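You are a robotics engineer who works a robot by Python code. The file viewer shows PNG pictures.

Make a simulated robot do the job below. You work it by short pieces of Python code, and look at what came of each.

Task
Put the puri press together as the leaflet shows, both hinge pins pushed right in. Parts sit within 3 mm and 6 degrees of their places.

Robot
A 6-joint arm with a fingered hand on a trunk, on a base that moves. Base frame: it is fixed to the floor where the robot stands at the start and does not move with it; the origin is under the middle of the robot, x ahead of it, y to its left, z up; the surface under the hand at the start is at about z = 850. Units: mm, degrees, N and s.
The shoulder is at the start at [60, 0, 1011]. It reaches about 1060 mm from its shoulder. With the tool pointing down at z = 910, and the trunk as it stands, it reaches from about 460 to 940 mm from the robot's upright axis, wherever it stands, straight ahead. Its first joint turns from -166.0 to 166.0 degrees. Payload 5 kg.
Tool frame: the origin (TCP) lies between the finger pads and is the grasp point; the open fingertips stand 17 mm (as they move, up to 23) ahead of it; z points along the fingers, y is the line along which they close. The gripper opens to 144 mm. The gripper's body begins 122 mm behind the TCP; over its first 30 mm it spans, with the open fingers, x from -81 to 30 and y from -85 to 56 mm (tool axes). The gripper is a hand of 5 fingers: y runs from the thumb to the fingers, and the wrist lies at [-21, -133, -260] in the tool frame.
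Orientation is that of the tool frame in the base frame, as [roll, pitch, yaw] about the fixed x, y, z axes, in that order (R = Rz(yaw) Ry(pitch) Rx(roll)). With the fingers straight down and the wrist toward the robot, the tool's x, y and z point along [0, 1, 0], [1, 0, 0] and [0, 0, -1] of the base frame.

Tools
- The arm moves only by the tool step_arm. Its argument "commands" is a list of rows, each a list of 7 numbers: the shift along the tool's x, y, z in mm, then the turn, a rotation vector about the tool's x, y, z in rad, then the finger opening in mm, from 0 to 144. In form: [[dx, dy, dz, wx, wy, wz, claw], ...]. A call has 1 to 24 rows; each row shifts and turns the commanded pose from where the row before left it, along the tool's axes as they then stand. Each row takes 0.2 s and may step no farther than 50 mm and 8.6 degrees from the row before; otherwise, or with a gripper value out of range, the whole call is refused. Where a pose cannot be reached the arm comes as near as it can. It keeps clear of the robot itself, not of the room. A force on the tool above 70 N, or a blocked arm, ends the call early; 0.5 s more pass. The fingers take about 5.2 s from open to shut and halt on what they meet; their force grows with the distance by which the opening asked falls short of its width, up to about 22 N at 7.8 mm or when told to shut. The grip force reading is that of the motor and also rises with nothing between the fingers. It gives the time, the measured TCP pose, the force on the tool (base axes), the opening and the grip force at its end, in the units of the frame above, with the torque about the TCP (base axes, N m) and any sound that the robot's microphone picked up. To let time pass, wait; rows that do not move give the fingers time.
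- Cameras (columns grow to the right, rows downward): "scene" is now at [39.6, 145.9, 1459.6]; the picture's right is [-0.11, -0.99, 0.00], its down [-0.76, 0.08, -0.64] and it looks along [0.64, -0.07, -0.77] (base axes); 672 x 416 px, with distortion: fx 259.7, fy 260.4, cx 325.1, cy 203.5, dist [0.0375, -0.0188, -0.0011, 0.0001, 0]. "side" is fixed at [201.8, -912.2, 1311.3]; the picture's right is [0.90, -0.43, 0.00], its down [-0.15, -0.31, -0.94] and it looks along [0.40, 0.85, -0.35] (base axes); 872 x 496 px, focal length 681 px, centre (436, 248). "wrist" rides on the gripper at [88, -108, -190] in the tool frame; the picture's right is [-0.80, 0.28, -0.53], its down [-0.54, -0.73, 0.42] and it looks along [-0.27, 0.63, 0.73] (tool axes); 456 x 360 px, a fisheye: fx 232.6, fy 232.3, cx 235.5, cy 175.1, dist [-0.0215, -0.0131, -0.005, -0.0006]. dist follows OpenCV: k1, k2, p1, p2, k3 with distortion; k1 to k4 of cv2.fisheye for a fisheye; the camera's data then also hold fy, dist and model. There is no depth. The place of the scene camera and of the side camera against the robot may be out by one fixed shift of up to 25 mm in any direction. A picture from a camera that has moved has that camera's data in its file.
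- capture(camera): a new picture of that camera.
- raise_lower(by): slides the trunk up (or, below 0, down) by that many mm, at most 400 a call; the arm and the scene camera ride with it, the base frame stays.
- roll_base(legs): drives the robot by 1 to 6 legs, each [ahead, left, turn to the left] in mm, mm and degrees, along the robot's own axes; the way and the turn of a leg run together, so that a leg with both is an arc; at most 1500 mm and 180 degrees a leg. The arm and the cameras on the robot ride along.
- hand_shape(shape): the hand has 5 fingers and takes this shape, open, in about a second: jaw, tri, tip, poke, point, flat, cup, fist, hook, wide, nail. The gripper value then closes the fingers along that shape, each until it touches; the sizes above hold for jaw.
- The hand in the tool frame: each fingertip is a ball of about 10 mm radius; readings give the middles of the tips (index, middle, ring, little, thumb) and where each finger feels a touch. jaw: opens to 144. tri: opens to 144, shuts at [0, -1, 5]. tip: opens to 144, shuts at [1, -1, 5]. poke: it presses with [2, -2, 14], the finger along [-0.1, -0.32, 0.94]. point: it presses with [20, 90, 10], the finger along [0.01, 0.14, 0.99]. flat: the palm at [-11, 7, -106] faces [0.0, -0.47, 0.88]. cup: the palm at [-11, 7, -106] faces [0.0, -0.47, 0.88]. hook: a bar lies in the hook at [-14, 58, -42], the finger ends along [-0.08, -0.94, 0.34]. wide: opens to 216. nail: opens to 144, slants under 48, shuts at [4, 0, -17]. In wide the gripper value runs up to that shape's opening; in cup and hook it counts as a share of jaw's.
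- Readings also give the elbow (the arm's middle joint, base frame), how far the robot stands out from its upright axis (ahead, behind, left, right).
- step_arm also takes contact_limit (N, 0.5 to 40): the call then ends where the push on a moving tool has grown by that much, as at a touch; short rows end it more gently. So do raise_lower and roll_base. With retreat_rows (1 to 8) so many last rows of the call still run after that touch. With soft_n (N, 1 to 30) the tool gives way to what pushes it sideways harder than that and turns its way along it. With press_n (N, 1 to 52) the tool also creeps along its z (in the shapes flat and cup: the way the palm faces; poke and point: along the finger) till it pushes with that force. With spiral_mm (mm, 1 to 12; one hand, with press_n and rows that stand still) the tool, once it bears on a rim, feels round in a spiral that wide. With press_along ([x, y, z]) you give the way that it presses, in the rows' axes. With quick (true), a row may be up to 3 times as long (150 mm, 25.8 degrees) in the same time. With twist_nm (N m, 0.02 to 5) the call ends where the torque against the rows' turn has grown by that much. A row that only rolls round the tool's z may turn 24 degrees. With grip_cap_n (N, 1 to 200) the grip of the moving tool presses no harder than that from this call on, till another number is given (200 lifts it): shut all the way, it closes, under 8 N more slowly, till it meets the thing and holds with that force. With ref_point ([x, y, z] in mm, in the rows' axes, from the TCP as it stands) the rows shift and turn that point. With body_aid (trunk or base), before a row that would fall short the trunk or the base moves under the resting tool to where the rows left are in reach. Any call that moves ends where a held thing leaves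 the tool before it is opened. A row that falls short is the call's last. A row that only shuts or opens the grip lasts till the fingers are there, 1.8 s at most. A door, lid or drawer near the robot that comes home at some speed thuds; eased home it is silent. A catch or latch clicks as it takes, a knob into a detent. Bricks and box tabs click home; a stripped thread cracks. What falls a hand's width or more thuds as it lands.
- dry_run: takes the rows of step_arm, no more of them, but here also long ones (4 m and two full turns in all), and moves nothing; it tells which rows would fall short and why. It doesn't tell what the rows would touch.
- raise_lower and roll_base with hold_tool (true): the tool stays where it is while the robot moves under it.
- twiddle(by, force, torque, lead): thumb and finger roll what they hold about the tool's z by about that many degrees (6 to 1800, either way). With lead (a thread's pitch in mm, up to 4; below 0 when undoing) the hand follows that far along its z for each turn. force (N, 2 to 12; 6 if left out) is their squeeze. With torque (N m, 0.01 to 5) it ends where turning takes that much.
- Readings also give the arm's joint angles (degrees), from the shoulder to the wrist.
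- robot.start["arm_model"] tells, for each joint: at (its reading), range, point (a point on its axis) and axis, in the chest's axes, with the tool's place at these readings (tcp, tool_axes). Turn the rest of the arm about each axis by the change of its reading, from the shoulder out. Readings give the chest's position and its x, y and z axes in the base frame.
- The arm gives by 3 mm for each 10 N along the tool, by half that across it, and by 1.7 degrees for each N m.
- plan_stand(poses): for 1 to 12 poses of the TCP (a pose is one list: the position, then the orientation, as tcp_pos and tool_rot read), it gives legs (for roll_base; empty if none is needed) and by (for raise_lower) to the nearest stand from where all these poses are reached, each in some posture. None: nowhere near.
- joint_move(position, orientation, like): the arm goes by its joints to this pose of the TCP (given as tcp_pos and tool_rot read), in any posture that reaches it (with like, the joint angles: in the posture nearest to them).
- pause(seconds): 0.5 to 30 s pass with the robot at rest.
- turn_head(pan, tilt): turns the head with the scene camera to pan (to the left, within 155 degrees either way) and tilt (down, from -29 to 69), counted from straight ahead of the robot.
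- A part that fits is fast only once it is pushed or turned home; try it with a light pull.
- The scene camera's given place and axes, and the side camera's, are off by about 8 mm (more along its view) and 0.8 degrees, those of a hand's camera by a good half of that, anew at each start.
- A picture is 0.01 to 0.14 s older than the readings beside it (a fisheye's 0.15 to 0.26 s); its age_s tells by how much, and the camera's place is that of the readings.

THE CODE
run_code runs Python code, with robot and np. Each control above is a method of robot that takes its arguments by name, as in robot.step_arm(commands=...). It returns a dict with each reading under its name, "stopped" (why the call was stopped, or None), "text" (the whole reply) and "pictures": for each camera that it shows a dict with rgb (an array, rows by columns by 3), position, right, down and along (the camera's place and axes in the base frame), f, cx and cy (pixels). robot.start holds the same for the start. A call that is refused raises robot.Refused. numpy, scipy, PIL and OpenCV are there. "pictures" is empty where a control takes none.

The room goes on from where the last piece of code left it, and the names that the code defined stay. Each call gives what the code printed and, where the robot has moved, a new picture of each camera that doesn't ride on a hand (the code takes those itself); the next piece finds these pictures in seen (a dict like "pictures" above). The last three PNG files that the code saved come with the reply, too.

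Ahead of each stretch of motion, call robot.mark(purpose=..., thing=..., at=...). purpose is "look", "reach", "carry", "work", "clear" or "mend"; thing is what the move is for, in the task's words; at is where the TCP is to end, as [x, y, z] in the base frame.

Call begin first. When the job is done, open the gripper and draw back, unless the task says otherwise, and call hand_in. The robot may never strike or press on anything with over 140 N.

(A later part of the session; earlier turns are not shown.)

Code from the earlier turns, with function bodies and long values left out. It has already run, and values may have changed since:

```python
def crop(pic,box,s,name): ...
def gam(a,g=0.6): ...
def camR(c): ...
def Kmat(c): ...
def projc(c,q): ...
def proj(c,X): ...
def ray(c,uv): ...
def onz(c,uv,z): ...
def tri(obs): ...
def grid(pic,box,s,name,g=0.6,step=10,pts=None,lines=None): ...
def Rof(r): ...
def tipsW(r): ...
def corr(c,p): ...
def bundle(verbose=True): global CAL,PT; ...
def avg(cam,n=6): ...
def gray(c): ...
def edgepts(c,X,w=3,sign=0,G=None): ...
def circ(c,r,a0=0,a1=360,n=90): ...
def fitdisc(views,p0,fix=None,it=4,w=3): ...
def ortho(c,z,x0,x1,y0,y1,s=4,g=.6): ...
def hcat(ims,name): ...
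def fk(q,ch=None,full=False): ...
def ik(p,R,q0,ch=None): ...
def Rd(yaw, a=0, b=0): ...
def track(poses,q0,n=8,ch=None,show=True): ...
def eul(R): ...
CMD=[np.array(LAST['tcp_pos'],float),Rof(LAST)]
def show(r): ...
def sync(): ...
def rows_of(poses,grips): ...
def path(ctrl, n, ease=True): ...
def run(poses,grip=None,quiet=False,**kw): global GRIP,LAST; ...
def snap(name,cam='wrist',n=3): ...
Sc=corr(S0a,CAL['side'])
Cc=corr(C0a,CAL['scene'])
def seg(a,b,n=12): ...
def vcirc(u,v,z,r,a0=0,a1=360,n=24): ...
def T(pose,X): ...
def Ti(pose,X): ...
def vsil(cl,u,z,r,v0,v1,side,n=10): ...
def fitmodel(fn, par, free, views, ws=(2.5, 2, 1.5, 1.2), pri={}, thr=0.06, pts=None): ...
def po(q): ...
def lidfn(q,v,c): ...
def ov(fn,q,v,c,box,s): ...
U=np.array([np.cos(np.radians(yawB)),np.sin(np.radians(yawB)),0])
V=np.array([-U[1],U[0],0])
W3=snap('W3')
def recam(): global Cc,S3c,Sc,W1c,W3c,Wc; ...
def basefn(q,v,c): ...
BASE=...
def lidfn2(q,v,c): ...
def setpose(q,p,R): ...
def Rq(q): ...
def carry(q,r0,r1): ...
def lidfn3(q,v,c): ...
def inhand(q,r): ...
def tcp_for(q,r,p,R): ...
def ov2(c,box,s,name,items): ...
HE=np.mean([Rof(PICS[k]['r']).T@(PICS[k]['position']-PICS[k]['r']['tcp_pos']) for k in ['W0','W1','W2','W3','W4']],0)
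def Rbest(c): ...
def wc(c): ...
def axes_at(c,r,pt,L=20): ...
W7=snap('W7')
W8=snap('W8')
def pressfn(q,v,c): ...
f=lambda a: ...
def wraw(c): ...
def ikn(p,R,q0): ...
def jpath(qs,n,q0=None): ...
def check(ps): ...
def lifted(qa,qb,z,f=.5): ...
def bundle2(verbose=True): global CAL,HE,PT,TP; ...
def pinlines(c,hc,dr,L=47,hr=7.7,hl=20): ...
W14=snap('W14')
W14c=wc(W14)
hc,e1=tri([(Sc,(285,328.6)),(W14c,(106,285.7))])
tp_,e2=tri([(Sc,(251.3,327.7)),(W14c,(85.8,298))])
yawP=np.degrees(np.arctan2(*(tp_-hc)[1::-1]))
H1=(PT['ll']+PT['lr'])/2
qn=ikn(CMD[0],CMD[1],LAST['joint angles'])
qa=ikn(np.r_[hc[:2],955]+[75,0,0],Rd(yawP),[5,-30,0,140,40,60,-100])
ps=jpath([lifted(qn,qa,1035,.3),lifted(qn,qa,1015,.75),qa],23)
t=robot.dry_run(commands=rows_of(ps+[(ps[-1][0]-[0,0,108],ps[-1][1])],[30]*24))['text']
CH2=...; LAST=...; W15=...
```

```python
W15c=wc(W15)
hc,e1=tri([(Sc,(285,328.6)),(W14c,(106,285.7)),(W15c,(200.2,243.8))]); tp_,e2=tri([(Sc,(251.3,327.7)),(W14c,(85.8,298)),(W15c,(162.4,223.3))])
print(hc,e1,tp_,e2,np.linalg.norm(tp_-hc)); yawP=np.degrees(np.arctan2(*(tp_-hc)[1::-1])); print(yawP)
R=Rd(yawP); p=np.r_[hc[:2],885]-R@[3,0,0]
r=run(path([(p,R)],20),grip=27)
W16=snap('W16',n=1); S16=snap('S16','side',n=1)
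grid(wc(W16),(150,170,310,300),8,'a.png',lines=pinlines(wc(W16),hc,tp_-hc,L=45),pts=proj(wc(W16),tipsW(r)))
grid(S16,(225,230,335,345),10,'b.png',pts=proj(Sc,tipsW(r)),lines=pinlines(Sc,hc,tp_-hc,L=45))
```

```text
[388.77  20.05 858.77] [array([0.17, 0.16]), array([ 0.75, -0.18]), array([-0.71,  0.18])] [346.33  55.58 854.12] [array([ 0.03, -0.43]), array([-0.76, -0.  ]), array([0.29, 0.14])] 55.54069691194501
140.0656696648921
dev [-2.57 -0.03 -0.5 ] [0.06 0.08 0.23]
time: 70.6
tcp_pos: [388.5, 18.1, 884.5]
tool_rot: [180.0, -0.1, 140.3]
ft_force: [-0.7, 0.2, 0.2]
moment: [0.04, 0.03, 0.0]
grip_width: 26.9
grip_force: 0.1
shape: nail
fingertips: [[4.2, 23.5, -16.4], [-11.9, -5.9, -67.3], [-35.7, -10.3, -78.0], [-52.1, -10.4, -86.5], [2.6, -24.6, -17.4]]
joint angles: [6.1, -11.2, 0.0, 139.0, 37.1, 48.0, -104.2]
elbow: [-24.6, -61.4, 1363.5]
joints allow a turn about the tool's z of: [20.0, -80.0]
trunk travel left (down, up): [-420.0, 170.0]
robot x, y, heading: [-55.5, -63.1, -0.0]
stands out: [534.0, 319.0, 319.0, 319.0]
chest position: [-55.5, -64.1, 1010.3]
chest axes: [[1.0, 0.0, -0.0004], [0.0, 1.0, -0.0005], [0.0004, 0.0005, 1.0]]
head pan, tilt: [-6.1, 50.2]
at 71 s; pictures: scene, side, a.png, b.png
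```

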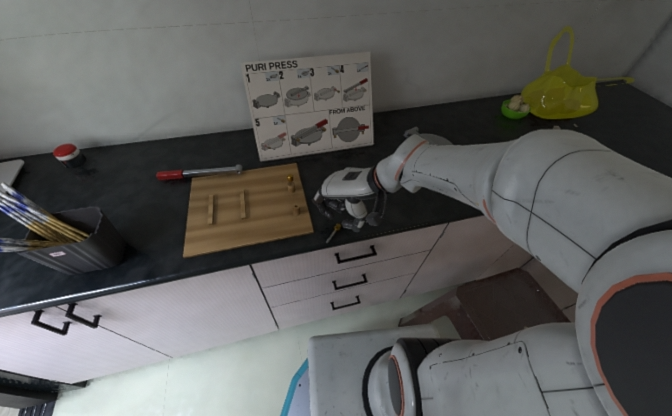

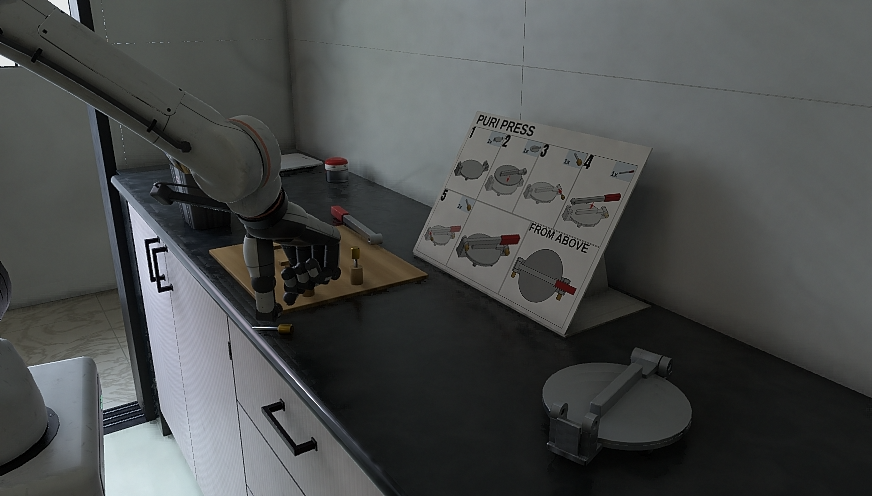

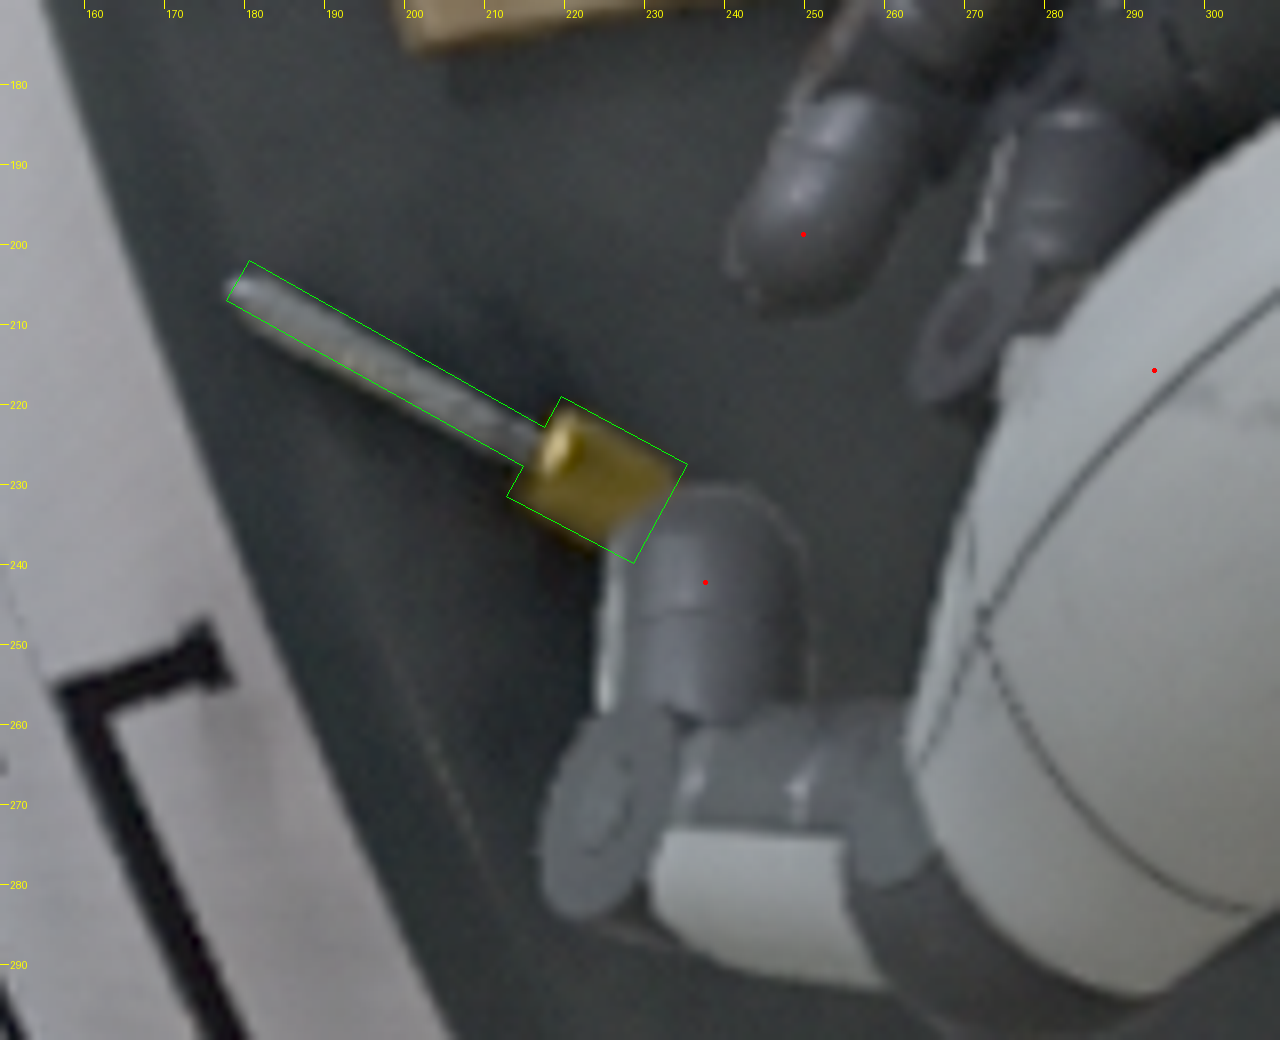

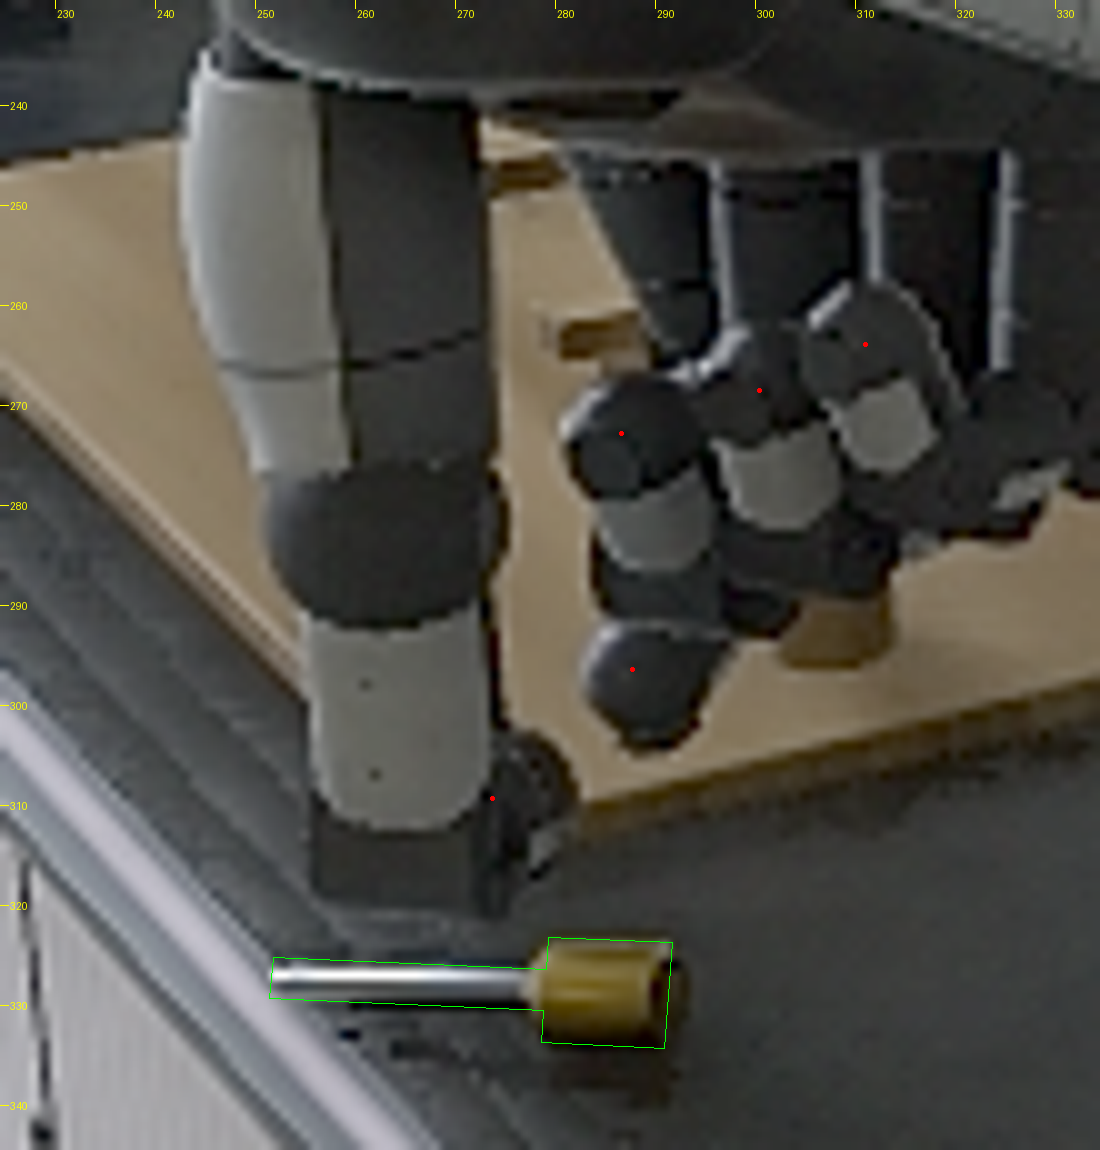

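```python
R=CMD[1]; p=CMD[0]+R@[-2.2,1.2,0]; p[2]=851
r=run(path([(p+[0,0,15],R),(p,R)],6),quiet=True); print(r['ft_force'],r.get('touch'))
r=run([(p,R)]*5,press_n=3)
W17=snap('W17',n=1); S17=snap('S17','side',n=1)
grid(wc(W17),(170,160,310,290),9,'a.png',lines=pinlines(wc(W17),hc,tp_-hc,L=45),pts=proj(wc(W17),tipsW(r)))
grid(S17,(225,260,335,355),10,'b.png',pts=proj(Sc,tipsW(r)))
print(Rof(r).T@(hc-r['tcp_pos']))
```

```text
dev [-2.62  1.36 -1.1 ] [0.13 0.15 0.23]
[-0.5, -0.1, -0.3] None
dev [-1.52  0.46 -6.9 ] [0.14 0.01 0.23]
time: 73.6
tcp_pos: [392.0, 18.1, 844.1]
tool_rot: [179.9, -0.1, 140.3]
ft_force: [0.3, -0.5, 0.6]
mean force: [0.14, -0.02, 0.3]
moment: [0.02, 0.0, 0.0]
grip_width: 26.4
grip_force: 0.0
shape: nail
fingertips: [[3.9, 24.3, -16.4], [-11.9, -5.9, -67.3], [-35.7, -10.3, -78.0], [-52.1, -10.4, -86.5], [2.6, -24.6, -17.4]]
touch: [[9.3, 18.4, -5.3], -, -, -, -]
joint angles: [6.2, -6.1, 0.0, 140.9, 45.5, 43.1, -111.9]
elbow: [6.7, -63.9, 1365.9]
joints allow a turn about the tool's z of: [20.0, -80.0]
trunk travel left (down, up): [-420.0, 170.0]
robot x, y, heading: [-55.5, -63.1, -0.0]
stands out: [536.0, 319.0, 319.0, 319.0]
chest position: [-55.4, -64.1, 1010.3]
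chest axes: [[1.0, 0.0, -0.0004], [0.0, 1.0, -0.0004], [0.0004, 0.0004, 1.0]]
head pan, tilt: [-6.1, 50.2]
[  3.76  -0.54 -14.67]
at 74 s; pictures: scene, side, a.png, b.png
```

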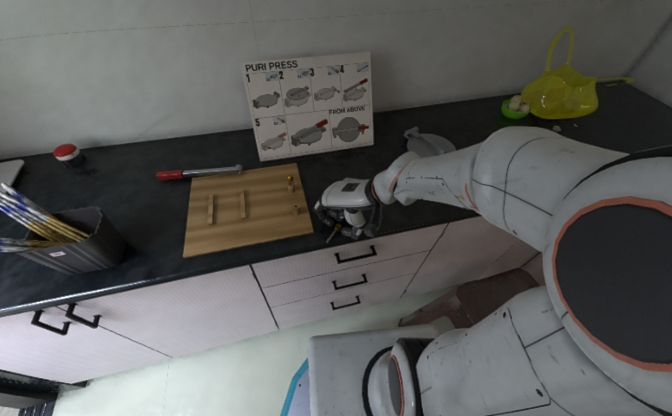

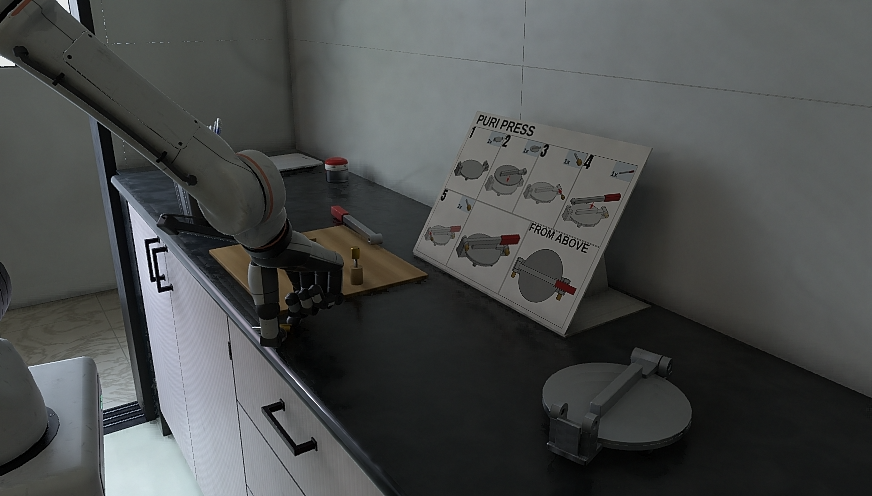

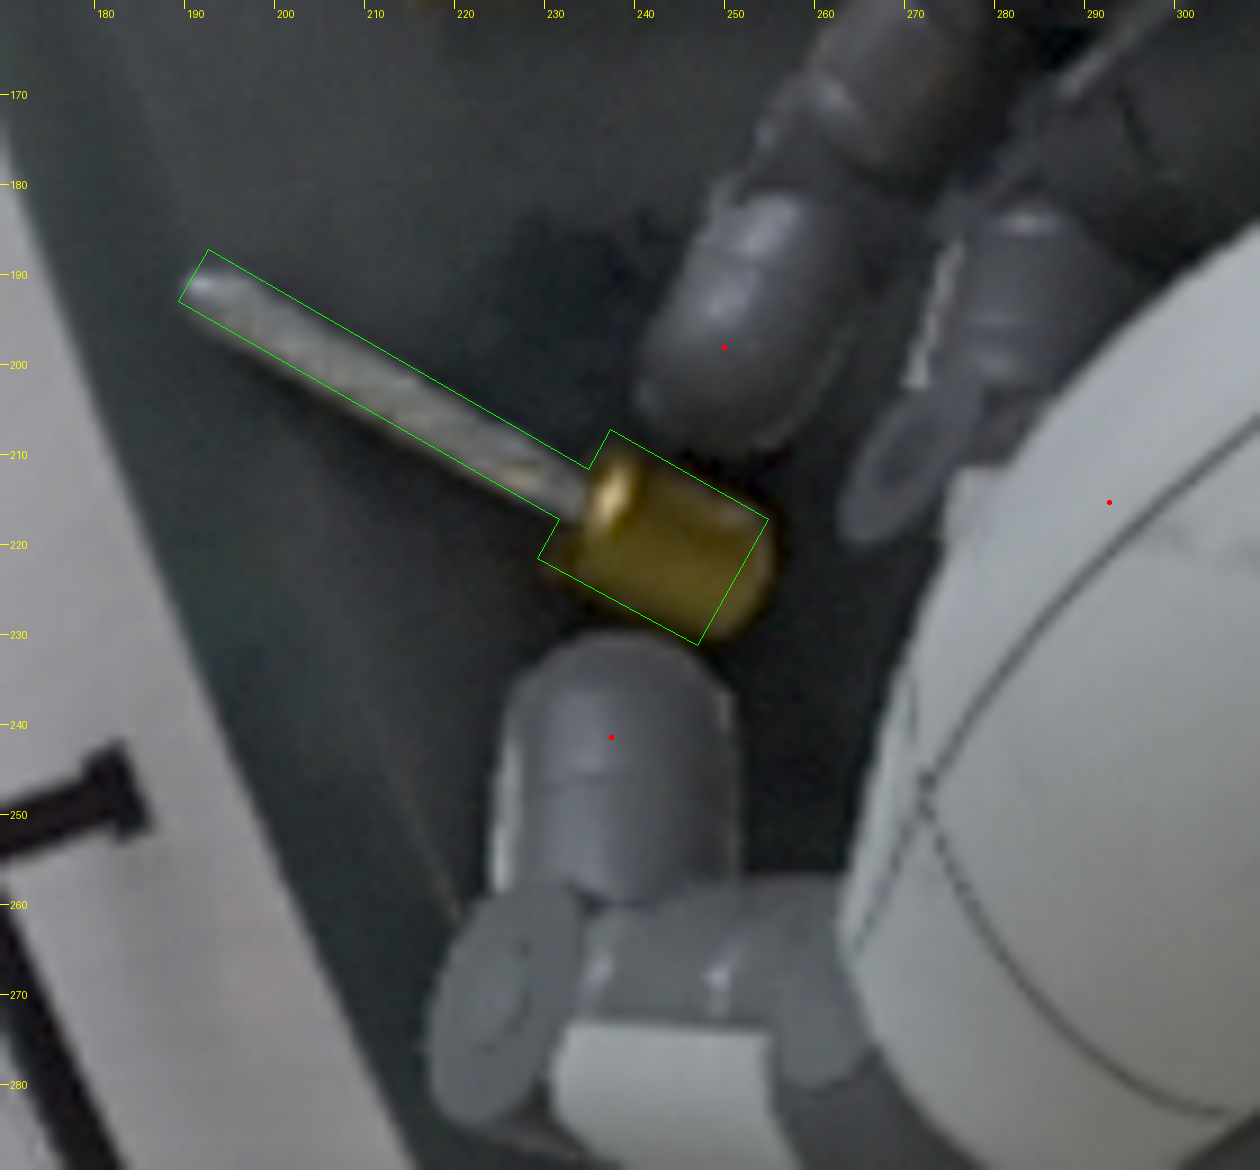

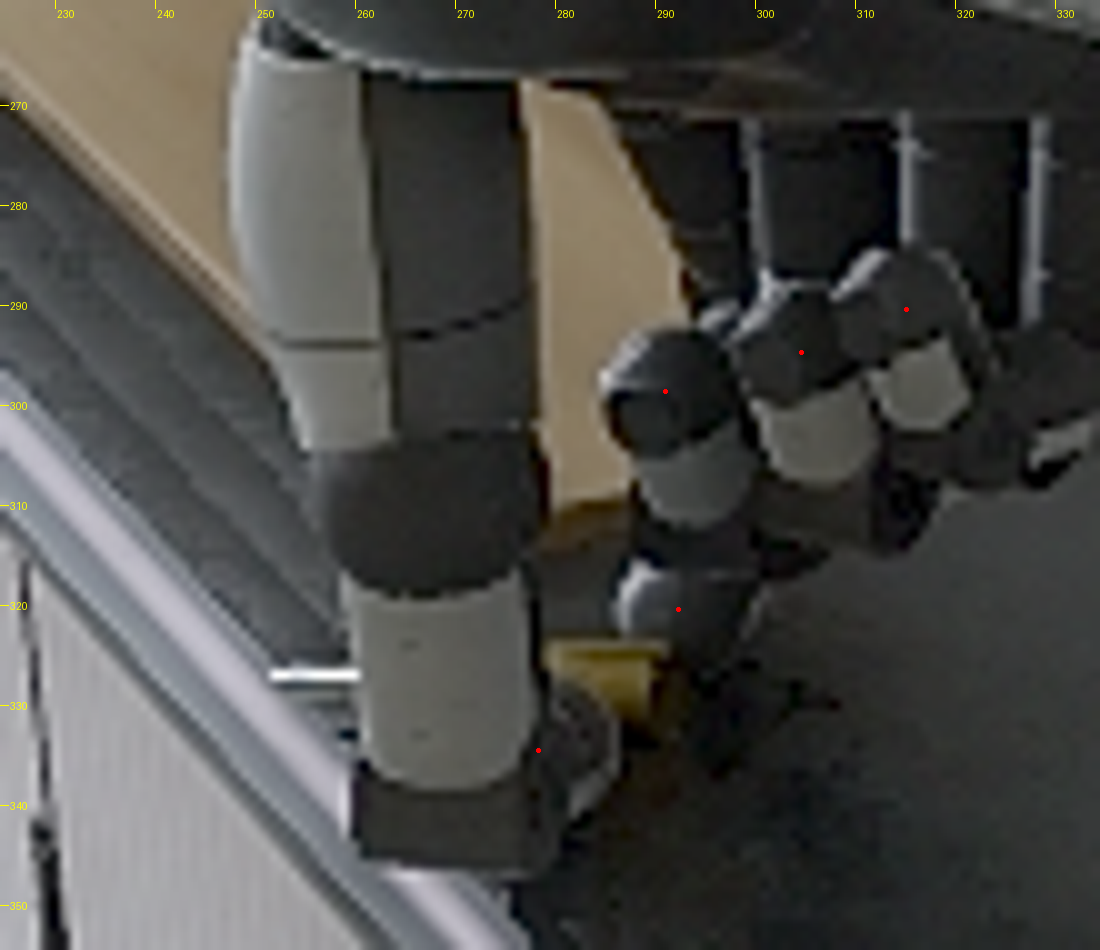

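```python
def brief(r): print(r['time'],r['tcp_pos'],'F',r['ft_force'],r.get('mean force'),'w',r['grip_width'],'f',r['grip_force'],'tips',r['fingertips'][0],r['fingertips'][4],r.get('touch'),r['stopped'],[l for l in r['text'].split('\n') if 'sound' in l or 'heard' in l])
r=run([(CMD[0],CMD[1])]*4,grip=0,press_n=3,grip_cap_n=5,quiet=True); brief(r)
W18=snap('W18',n=1)
grid(wc(W18),(170,160,310,290),9,'a.png',lines=pinlines(wc(W18),hc,tp_-hc,L=45),pts=proj(wc(W18),tipsW(r)))
```

```text
dev [-0.2  0.  -0.6] [ 0.06  0.08 -0.  ]
76.1 [391.8, 18.1, 843.5] F [-0.2, 1.7, 3.5] [0.52, 1.04, 3.33] w 10.8 f 4.7 tips [3.6, 14.0, -15.4] [2.5, -17.8, -18.4] [[6.7, 7.1, -12.0], None, None, None, [3.0, -9.3, -16.7]] None []
at 76 s; pictures: scene, side, a.png
```

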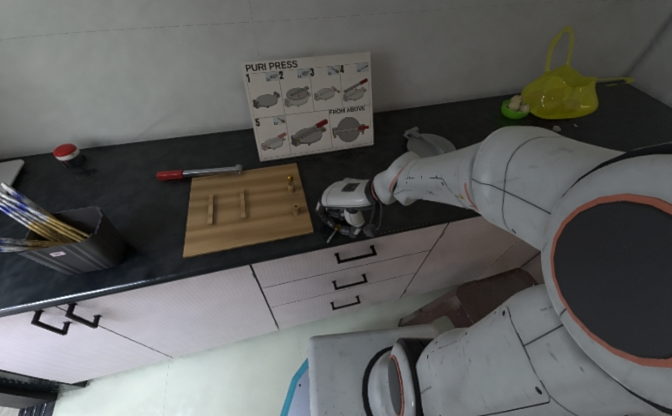

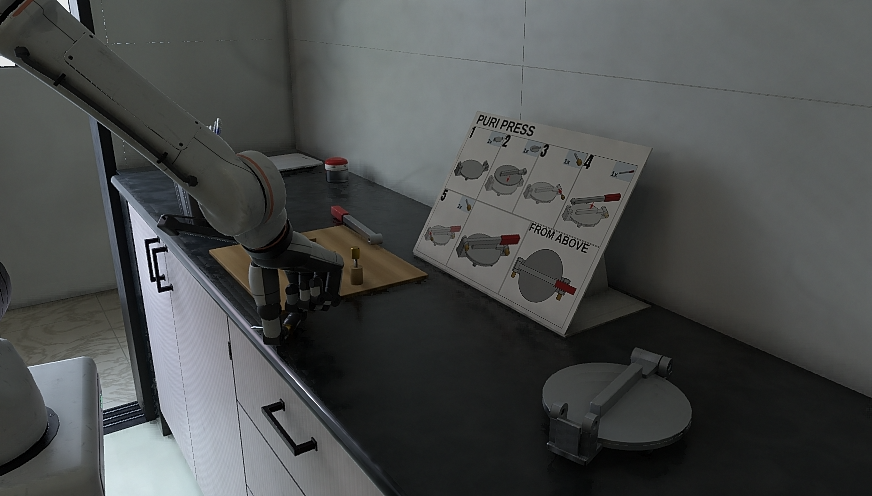

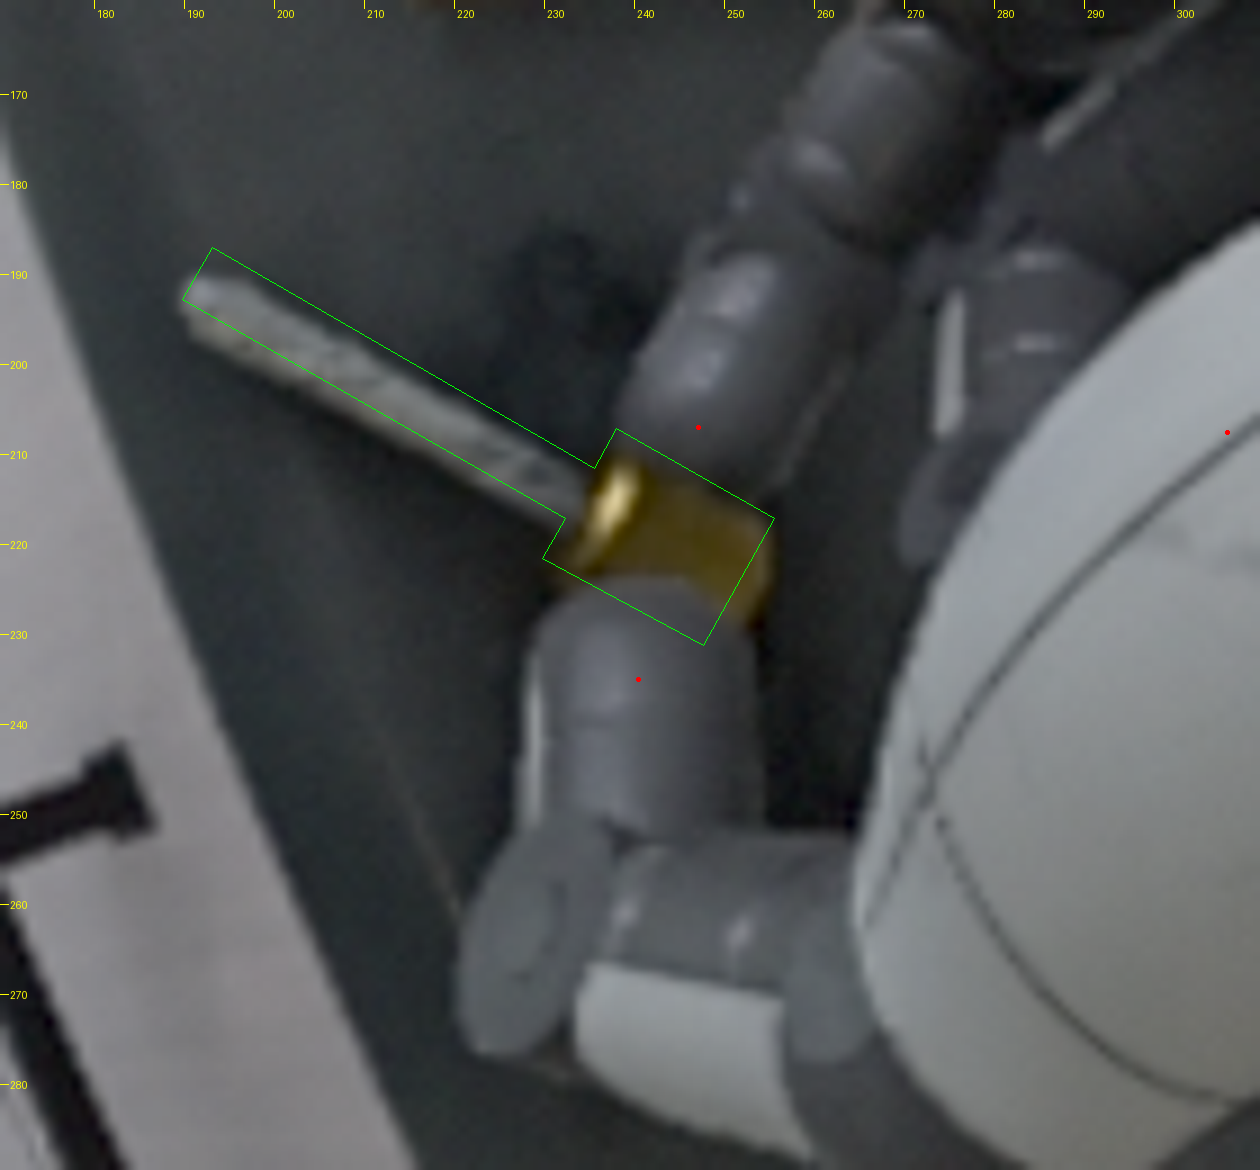

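```python
robot.mark(purpose='carry',thing='first hinge pin to the lid hinge',at=[800,-352,868])
p=CMD[0].copy(); R=CMD[1]
r=run([(p+d,R) for d in ([0,0,4],[0,0,11],[3,-2,18],[10,-7,24],[20,-14,28],[26,-18,30])],quiet=True); brief(r)
W19=snap('W19',n=1); S19=snap('S19','side',n=1); C19=snap('C19','scene',n=1)
grid(wc(W19),(170,160,310,290),9,'a.png',pts=proj(wc(W19),tipsW(r)))
grid(S19,(245,270,335,345),12,'b.png',pts=proj(Sc,tipsW(r)))
```

```text
dev [-0.5  0.3 -1.6] [-0.08  0.06  0.  ]
77.7 [417.3, 0.4, 871.9] F [0.0, 0.0, 0.0] None w 10.5 f 5.5 tips [3.6, 14.0, -15.4] [2.5, -17.8, -18.4] [[3.4, 6.1, -14.5], None, None, None, [2.8, -9.1, -16.5]] None []
at 78 s; pictures: scene, side, a.png, b.png
```

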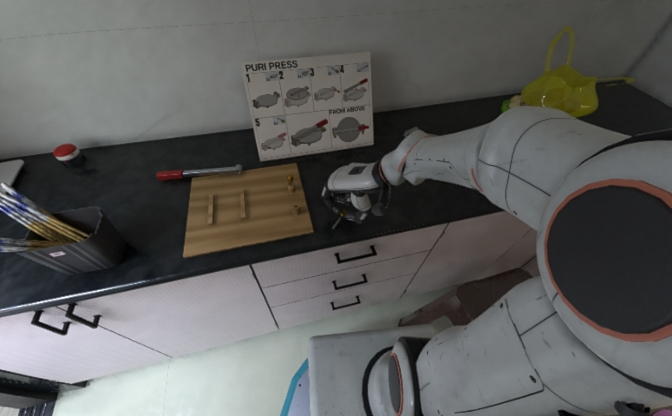

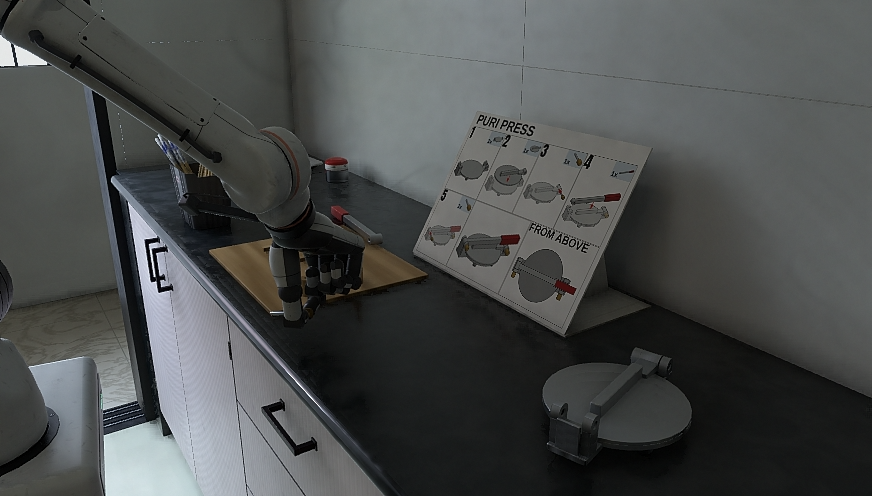

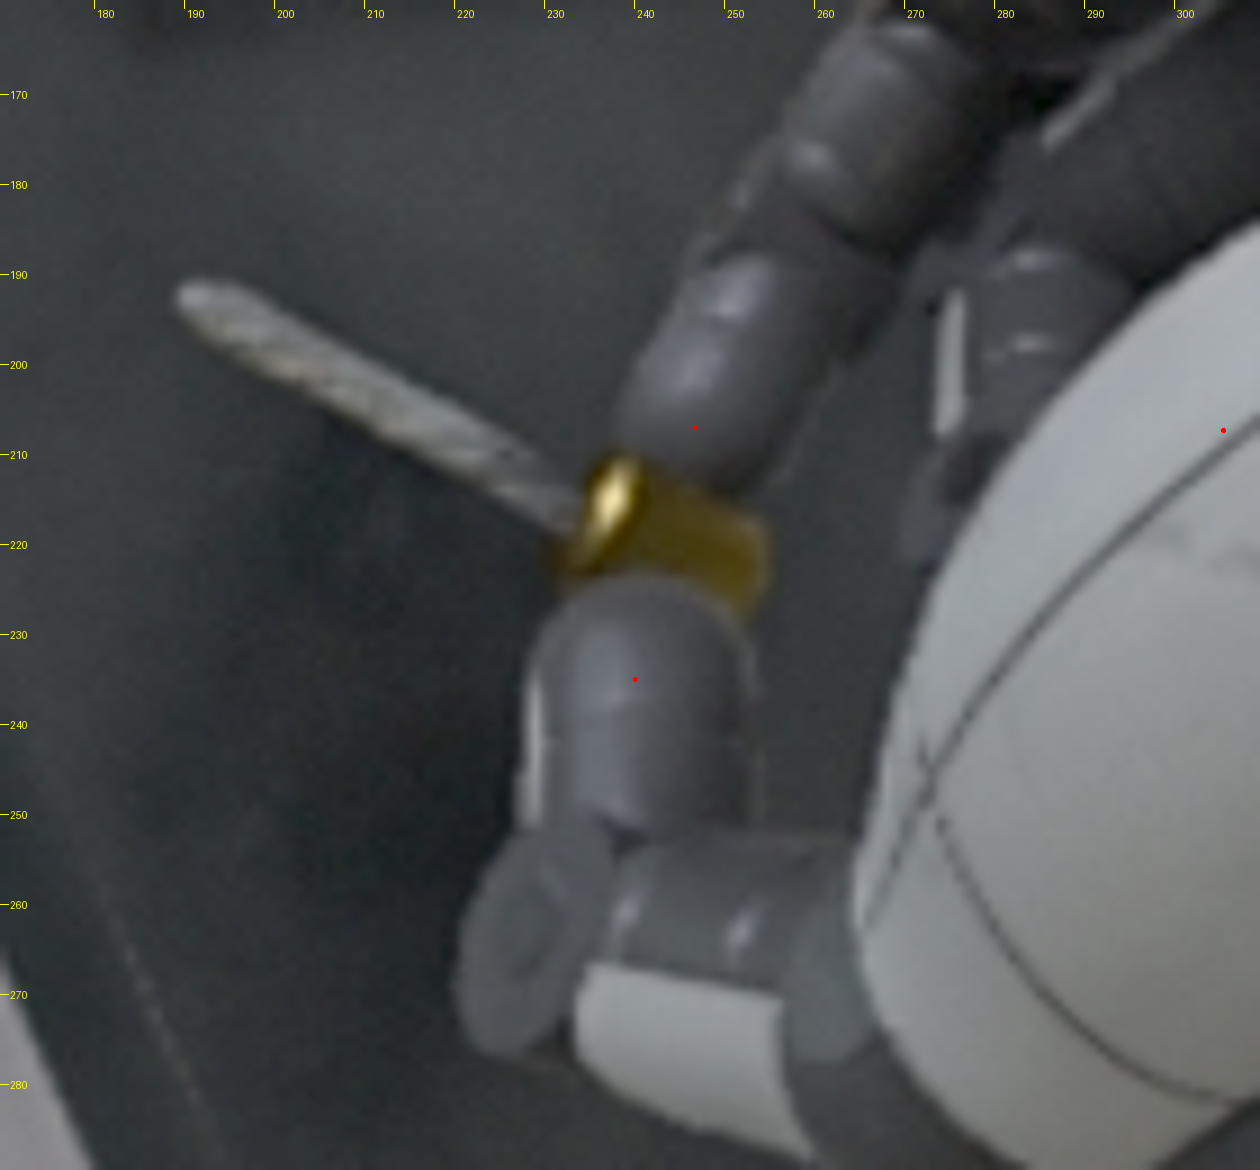

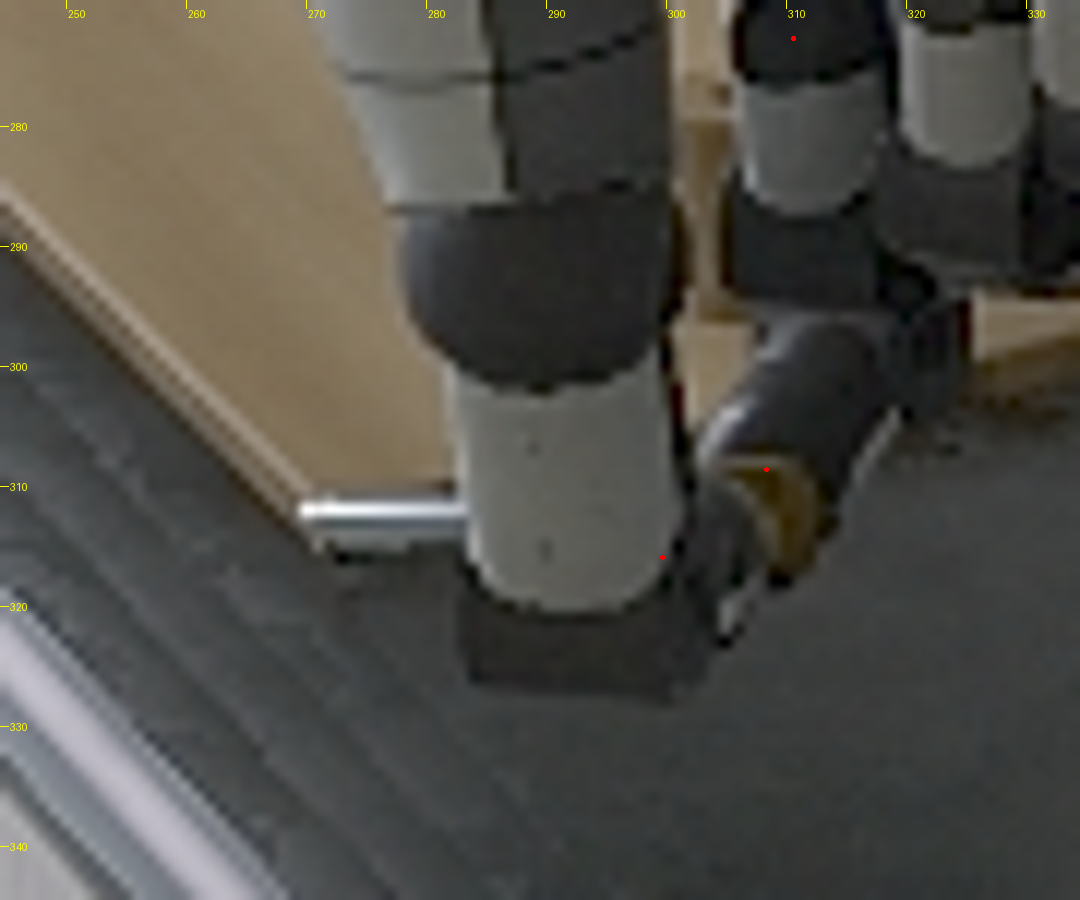

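```python
def toolpose(c):
    R=Rbest(c); return wraw(c)['position']-R@HE,R
p19,R19=toolpose(W19)
X,e=tri([(Sc,(269.2,312.7)),(wc(W19),(189.2,192.0))]); tipT=R19.T@(X-p19); print('tip in tool',tipT,e)
def ontool(c,uv,z):
    p,R=toolpose(c); cc=wc(c); o=R.T@(cc['position']-p); d=R.T@ray(cc,uv); return o+d*(z-o[2])/d[2]
headT=ontool(W19,(242.3,220.2),-14.9); print(headT,np.linalg.norm(tipT-headT), ontool(W19,(189.2,192),-10.3))
W3c=wc(W3)
BASE=fitmodel(basefn,BASE,['x','y','z','rz','R','t','hu','hz','tu','tz','er','vi','vo'],{'S':Sc,'C0':Cc,'W3':W3c},pri=dict(t=1,tu=.5,er=.5))
print(T(po(BASE),[BASE['hu'],0,BASE['hz']]),H1)
r=robot.roll_base(legs=[[78,0,0]]); LAST=r; sync(); brief(r); print(r['chest position']); CH2=np.array(r['chest position'])
def pinpose(tip,b=0,dirw=None):
    dw=V if dirw is None else dirw/np.linalg.norm(dirw)
    d=(tipT-headT)/np.linalg.norm(tipT-headT); y=np.array([0,1.,0]); y-=d*(y@d); y/=np.linalg.norm(y); A=np.c_[d,y,np.cross(d,y)]
    yw=U*np.cos(np.radians(b))+np.array([0,0,1.])*np.sin(np.radians(b)); yw-=dw*(yw@dw); yw/=np.linalg.norm(yw)
    R=np.c_[dw,yw,np.cross(dw,yw)]@A.T; return np.array(tip)-R@tipT,R
for b in (0,4,8,12): print(b,ik(*pinpose(H1-31*V,b),[40,60,0,40,20,80,-90],CH2))
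```

```text
tip in tool [59.26 -0.95 -8.63] [array([-0.07,  0.05]), array([ 0.13, -0.04])]
[  4.21  -0.21 -14.9 ] 55.40587466558489 [ 59.62  -2.05 -10.3 ]
{'x': 687.09, 'y': -356.42, 'z': 872.04, 'rz': 25.23, 'R': 84.93, 't': 1.83, 'hu': 103.69, 'hz': 10.54, 'tu': 102.94, 'tz': 33.11, 'er': 9.47, 'vi': 13.65, 'vo': 23.59} med res 0.11 n 216
[[ 780.88 -312.22  882.58]] [ 781.07 -312.38  882.96]
79.0 [494.4, 0.2, 872.3] F [0.3, -0.8, -0.7] None w 10.5 f 5.1 tips [3.6, 14.0, -15.4] [2.5, -17.8, -18.4] [[4.0, 6.8, -14.8], None, None, None, [3.3, -9.2, -16.3]] None []
[22.5, -64.8, 1009.9]
0 (array([ 33.97,  75.26,   0.  ,  11.76,   7.17,  92.83, -86.68]), np.float64(4.859348599101821), np.float64(6.310956843452181e-07))
4 (array([ 35.03,  71.76,   0.  ,  19.5 ,  13.47,  88.4 , -89.5 ]), np.float64(5.752134753017426e-13), np.float64(0.21446955521407204))
8 (array([ 36.07,  66.3 ,   0.  ,  31.05,  21.45,  81.92, -93.73]), np.float64(5.550185595688329e-11), np.float64(0.5139225231868199))
12 (array([ 37.08,  63.68,   0.  ,  37.51,  28.16,  78.53, -98.21]), np.float64(1.311190684098119e-13), np.float64(0.6701381102722721))
at 79 s; pictures: scene, side
```

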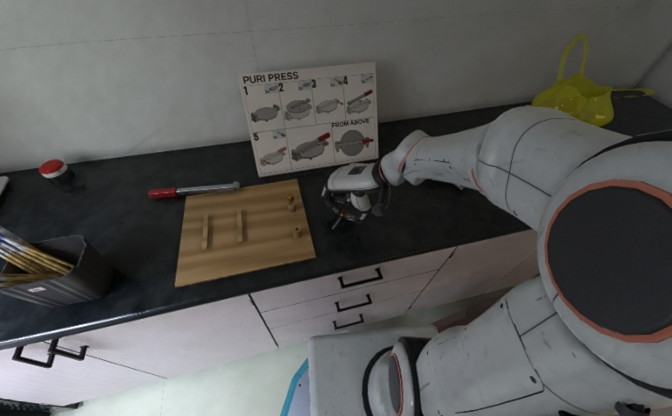

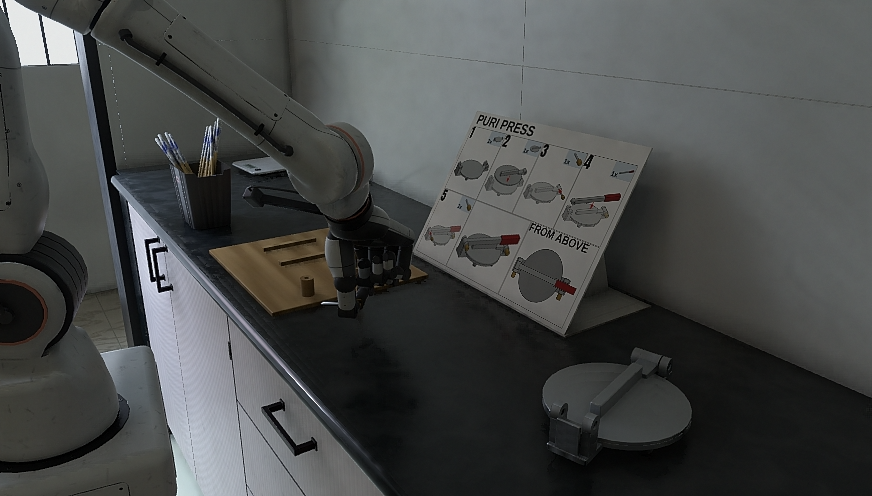

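```python
tipT=np.array([59.4,-1.5,-9.5]); headT=np.array([4.2,-.4,-15.])
H1=T(po(BASE),[BASE['hu'],0,BASE['hz']])[0]; U=Rq(BASE)[:,0]; V=Rq(BASE)[:,1]
p,R=pinpose(H1-32*V+[0,0,1.5],12)
ps=path([([520,-40,930],Rd(136,1,-2)),([690,-310,945],Rd(120,4,-10)),(p-12*U+[0,0,45],R),(p,R)],20)
t=robot.dry_run(commands=rows_of(ps,[0]*20))['text']; print(t)
if t.startswith('every'):
    r=run(ps,quiet=True); brief(r); print(r['joint angles'])
    W20=snap('W20',n=2); S20=snap('S20','side',n=2); C20=snap('C20','scene',n=2)
    def pinw(c):
        p,R=toolpose(c); return p+R@headT,p+R@tipT
    def viewpin(W,S,wbox=(140,145,280,255),sbox=(620,320,740,410)):
        h,t=pinw(W); c=wc(W)
        print('tip,head in base',Ti(po(BASE),[t,h]))
        grid(c,wbox,10,'a.png',lines=pinlines(c,h,t-h,L=45.5)+[proj(c,X) for X in basefn(BASE,'all',c)]); grid(c,wbox,10,'b.png')
        grid(S,sbox,11,'c.png',pts=proj(Sc,[h,t]))
    viewpin(W20,S20)
```

```text
every row is in reach
fingertips at the last pose, as now bent (base frame): [[832.0, -386.0, 888.0], [813.0, -419.0, 946.0], [818.0, -444.0, 952.0], [823.0, -460.0, 957.0], [803.0, -400.0, 883.0]]
dev [ 1.28  0.89 -0.54] [0.15 0.14 0.1 ]
84.2 [823.8, -391.4, 868.6] F [0.7, 0.9, -0.2] None w 10.5 f 4.9 tips [4.7, 13.6, -16.1] [4.2, -18.0, -17.6] [[5.0, 5.4, -15.4], None, None, None, [3.1, -9.2, -16.0]] None []
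[36.9, 62.4, 0.0, 39.4, 28.8, 77.0, -98.3]
tip,head in base [[104.36 -31.96  12.07]
 [104.55 -87.45  11.91]]
at 84 s; pictures: scene, side, a.png, b.png, c.png
```

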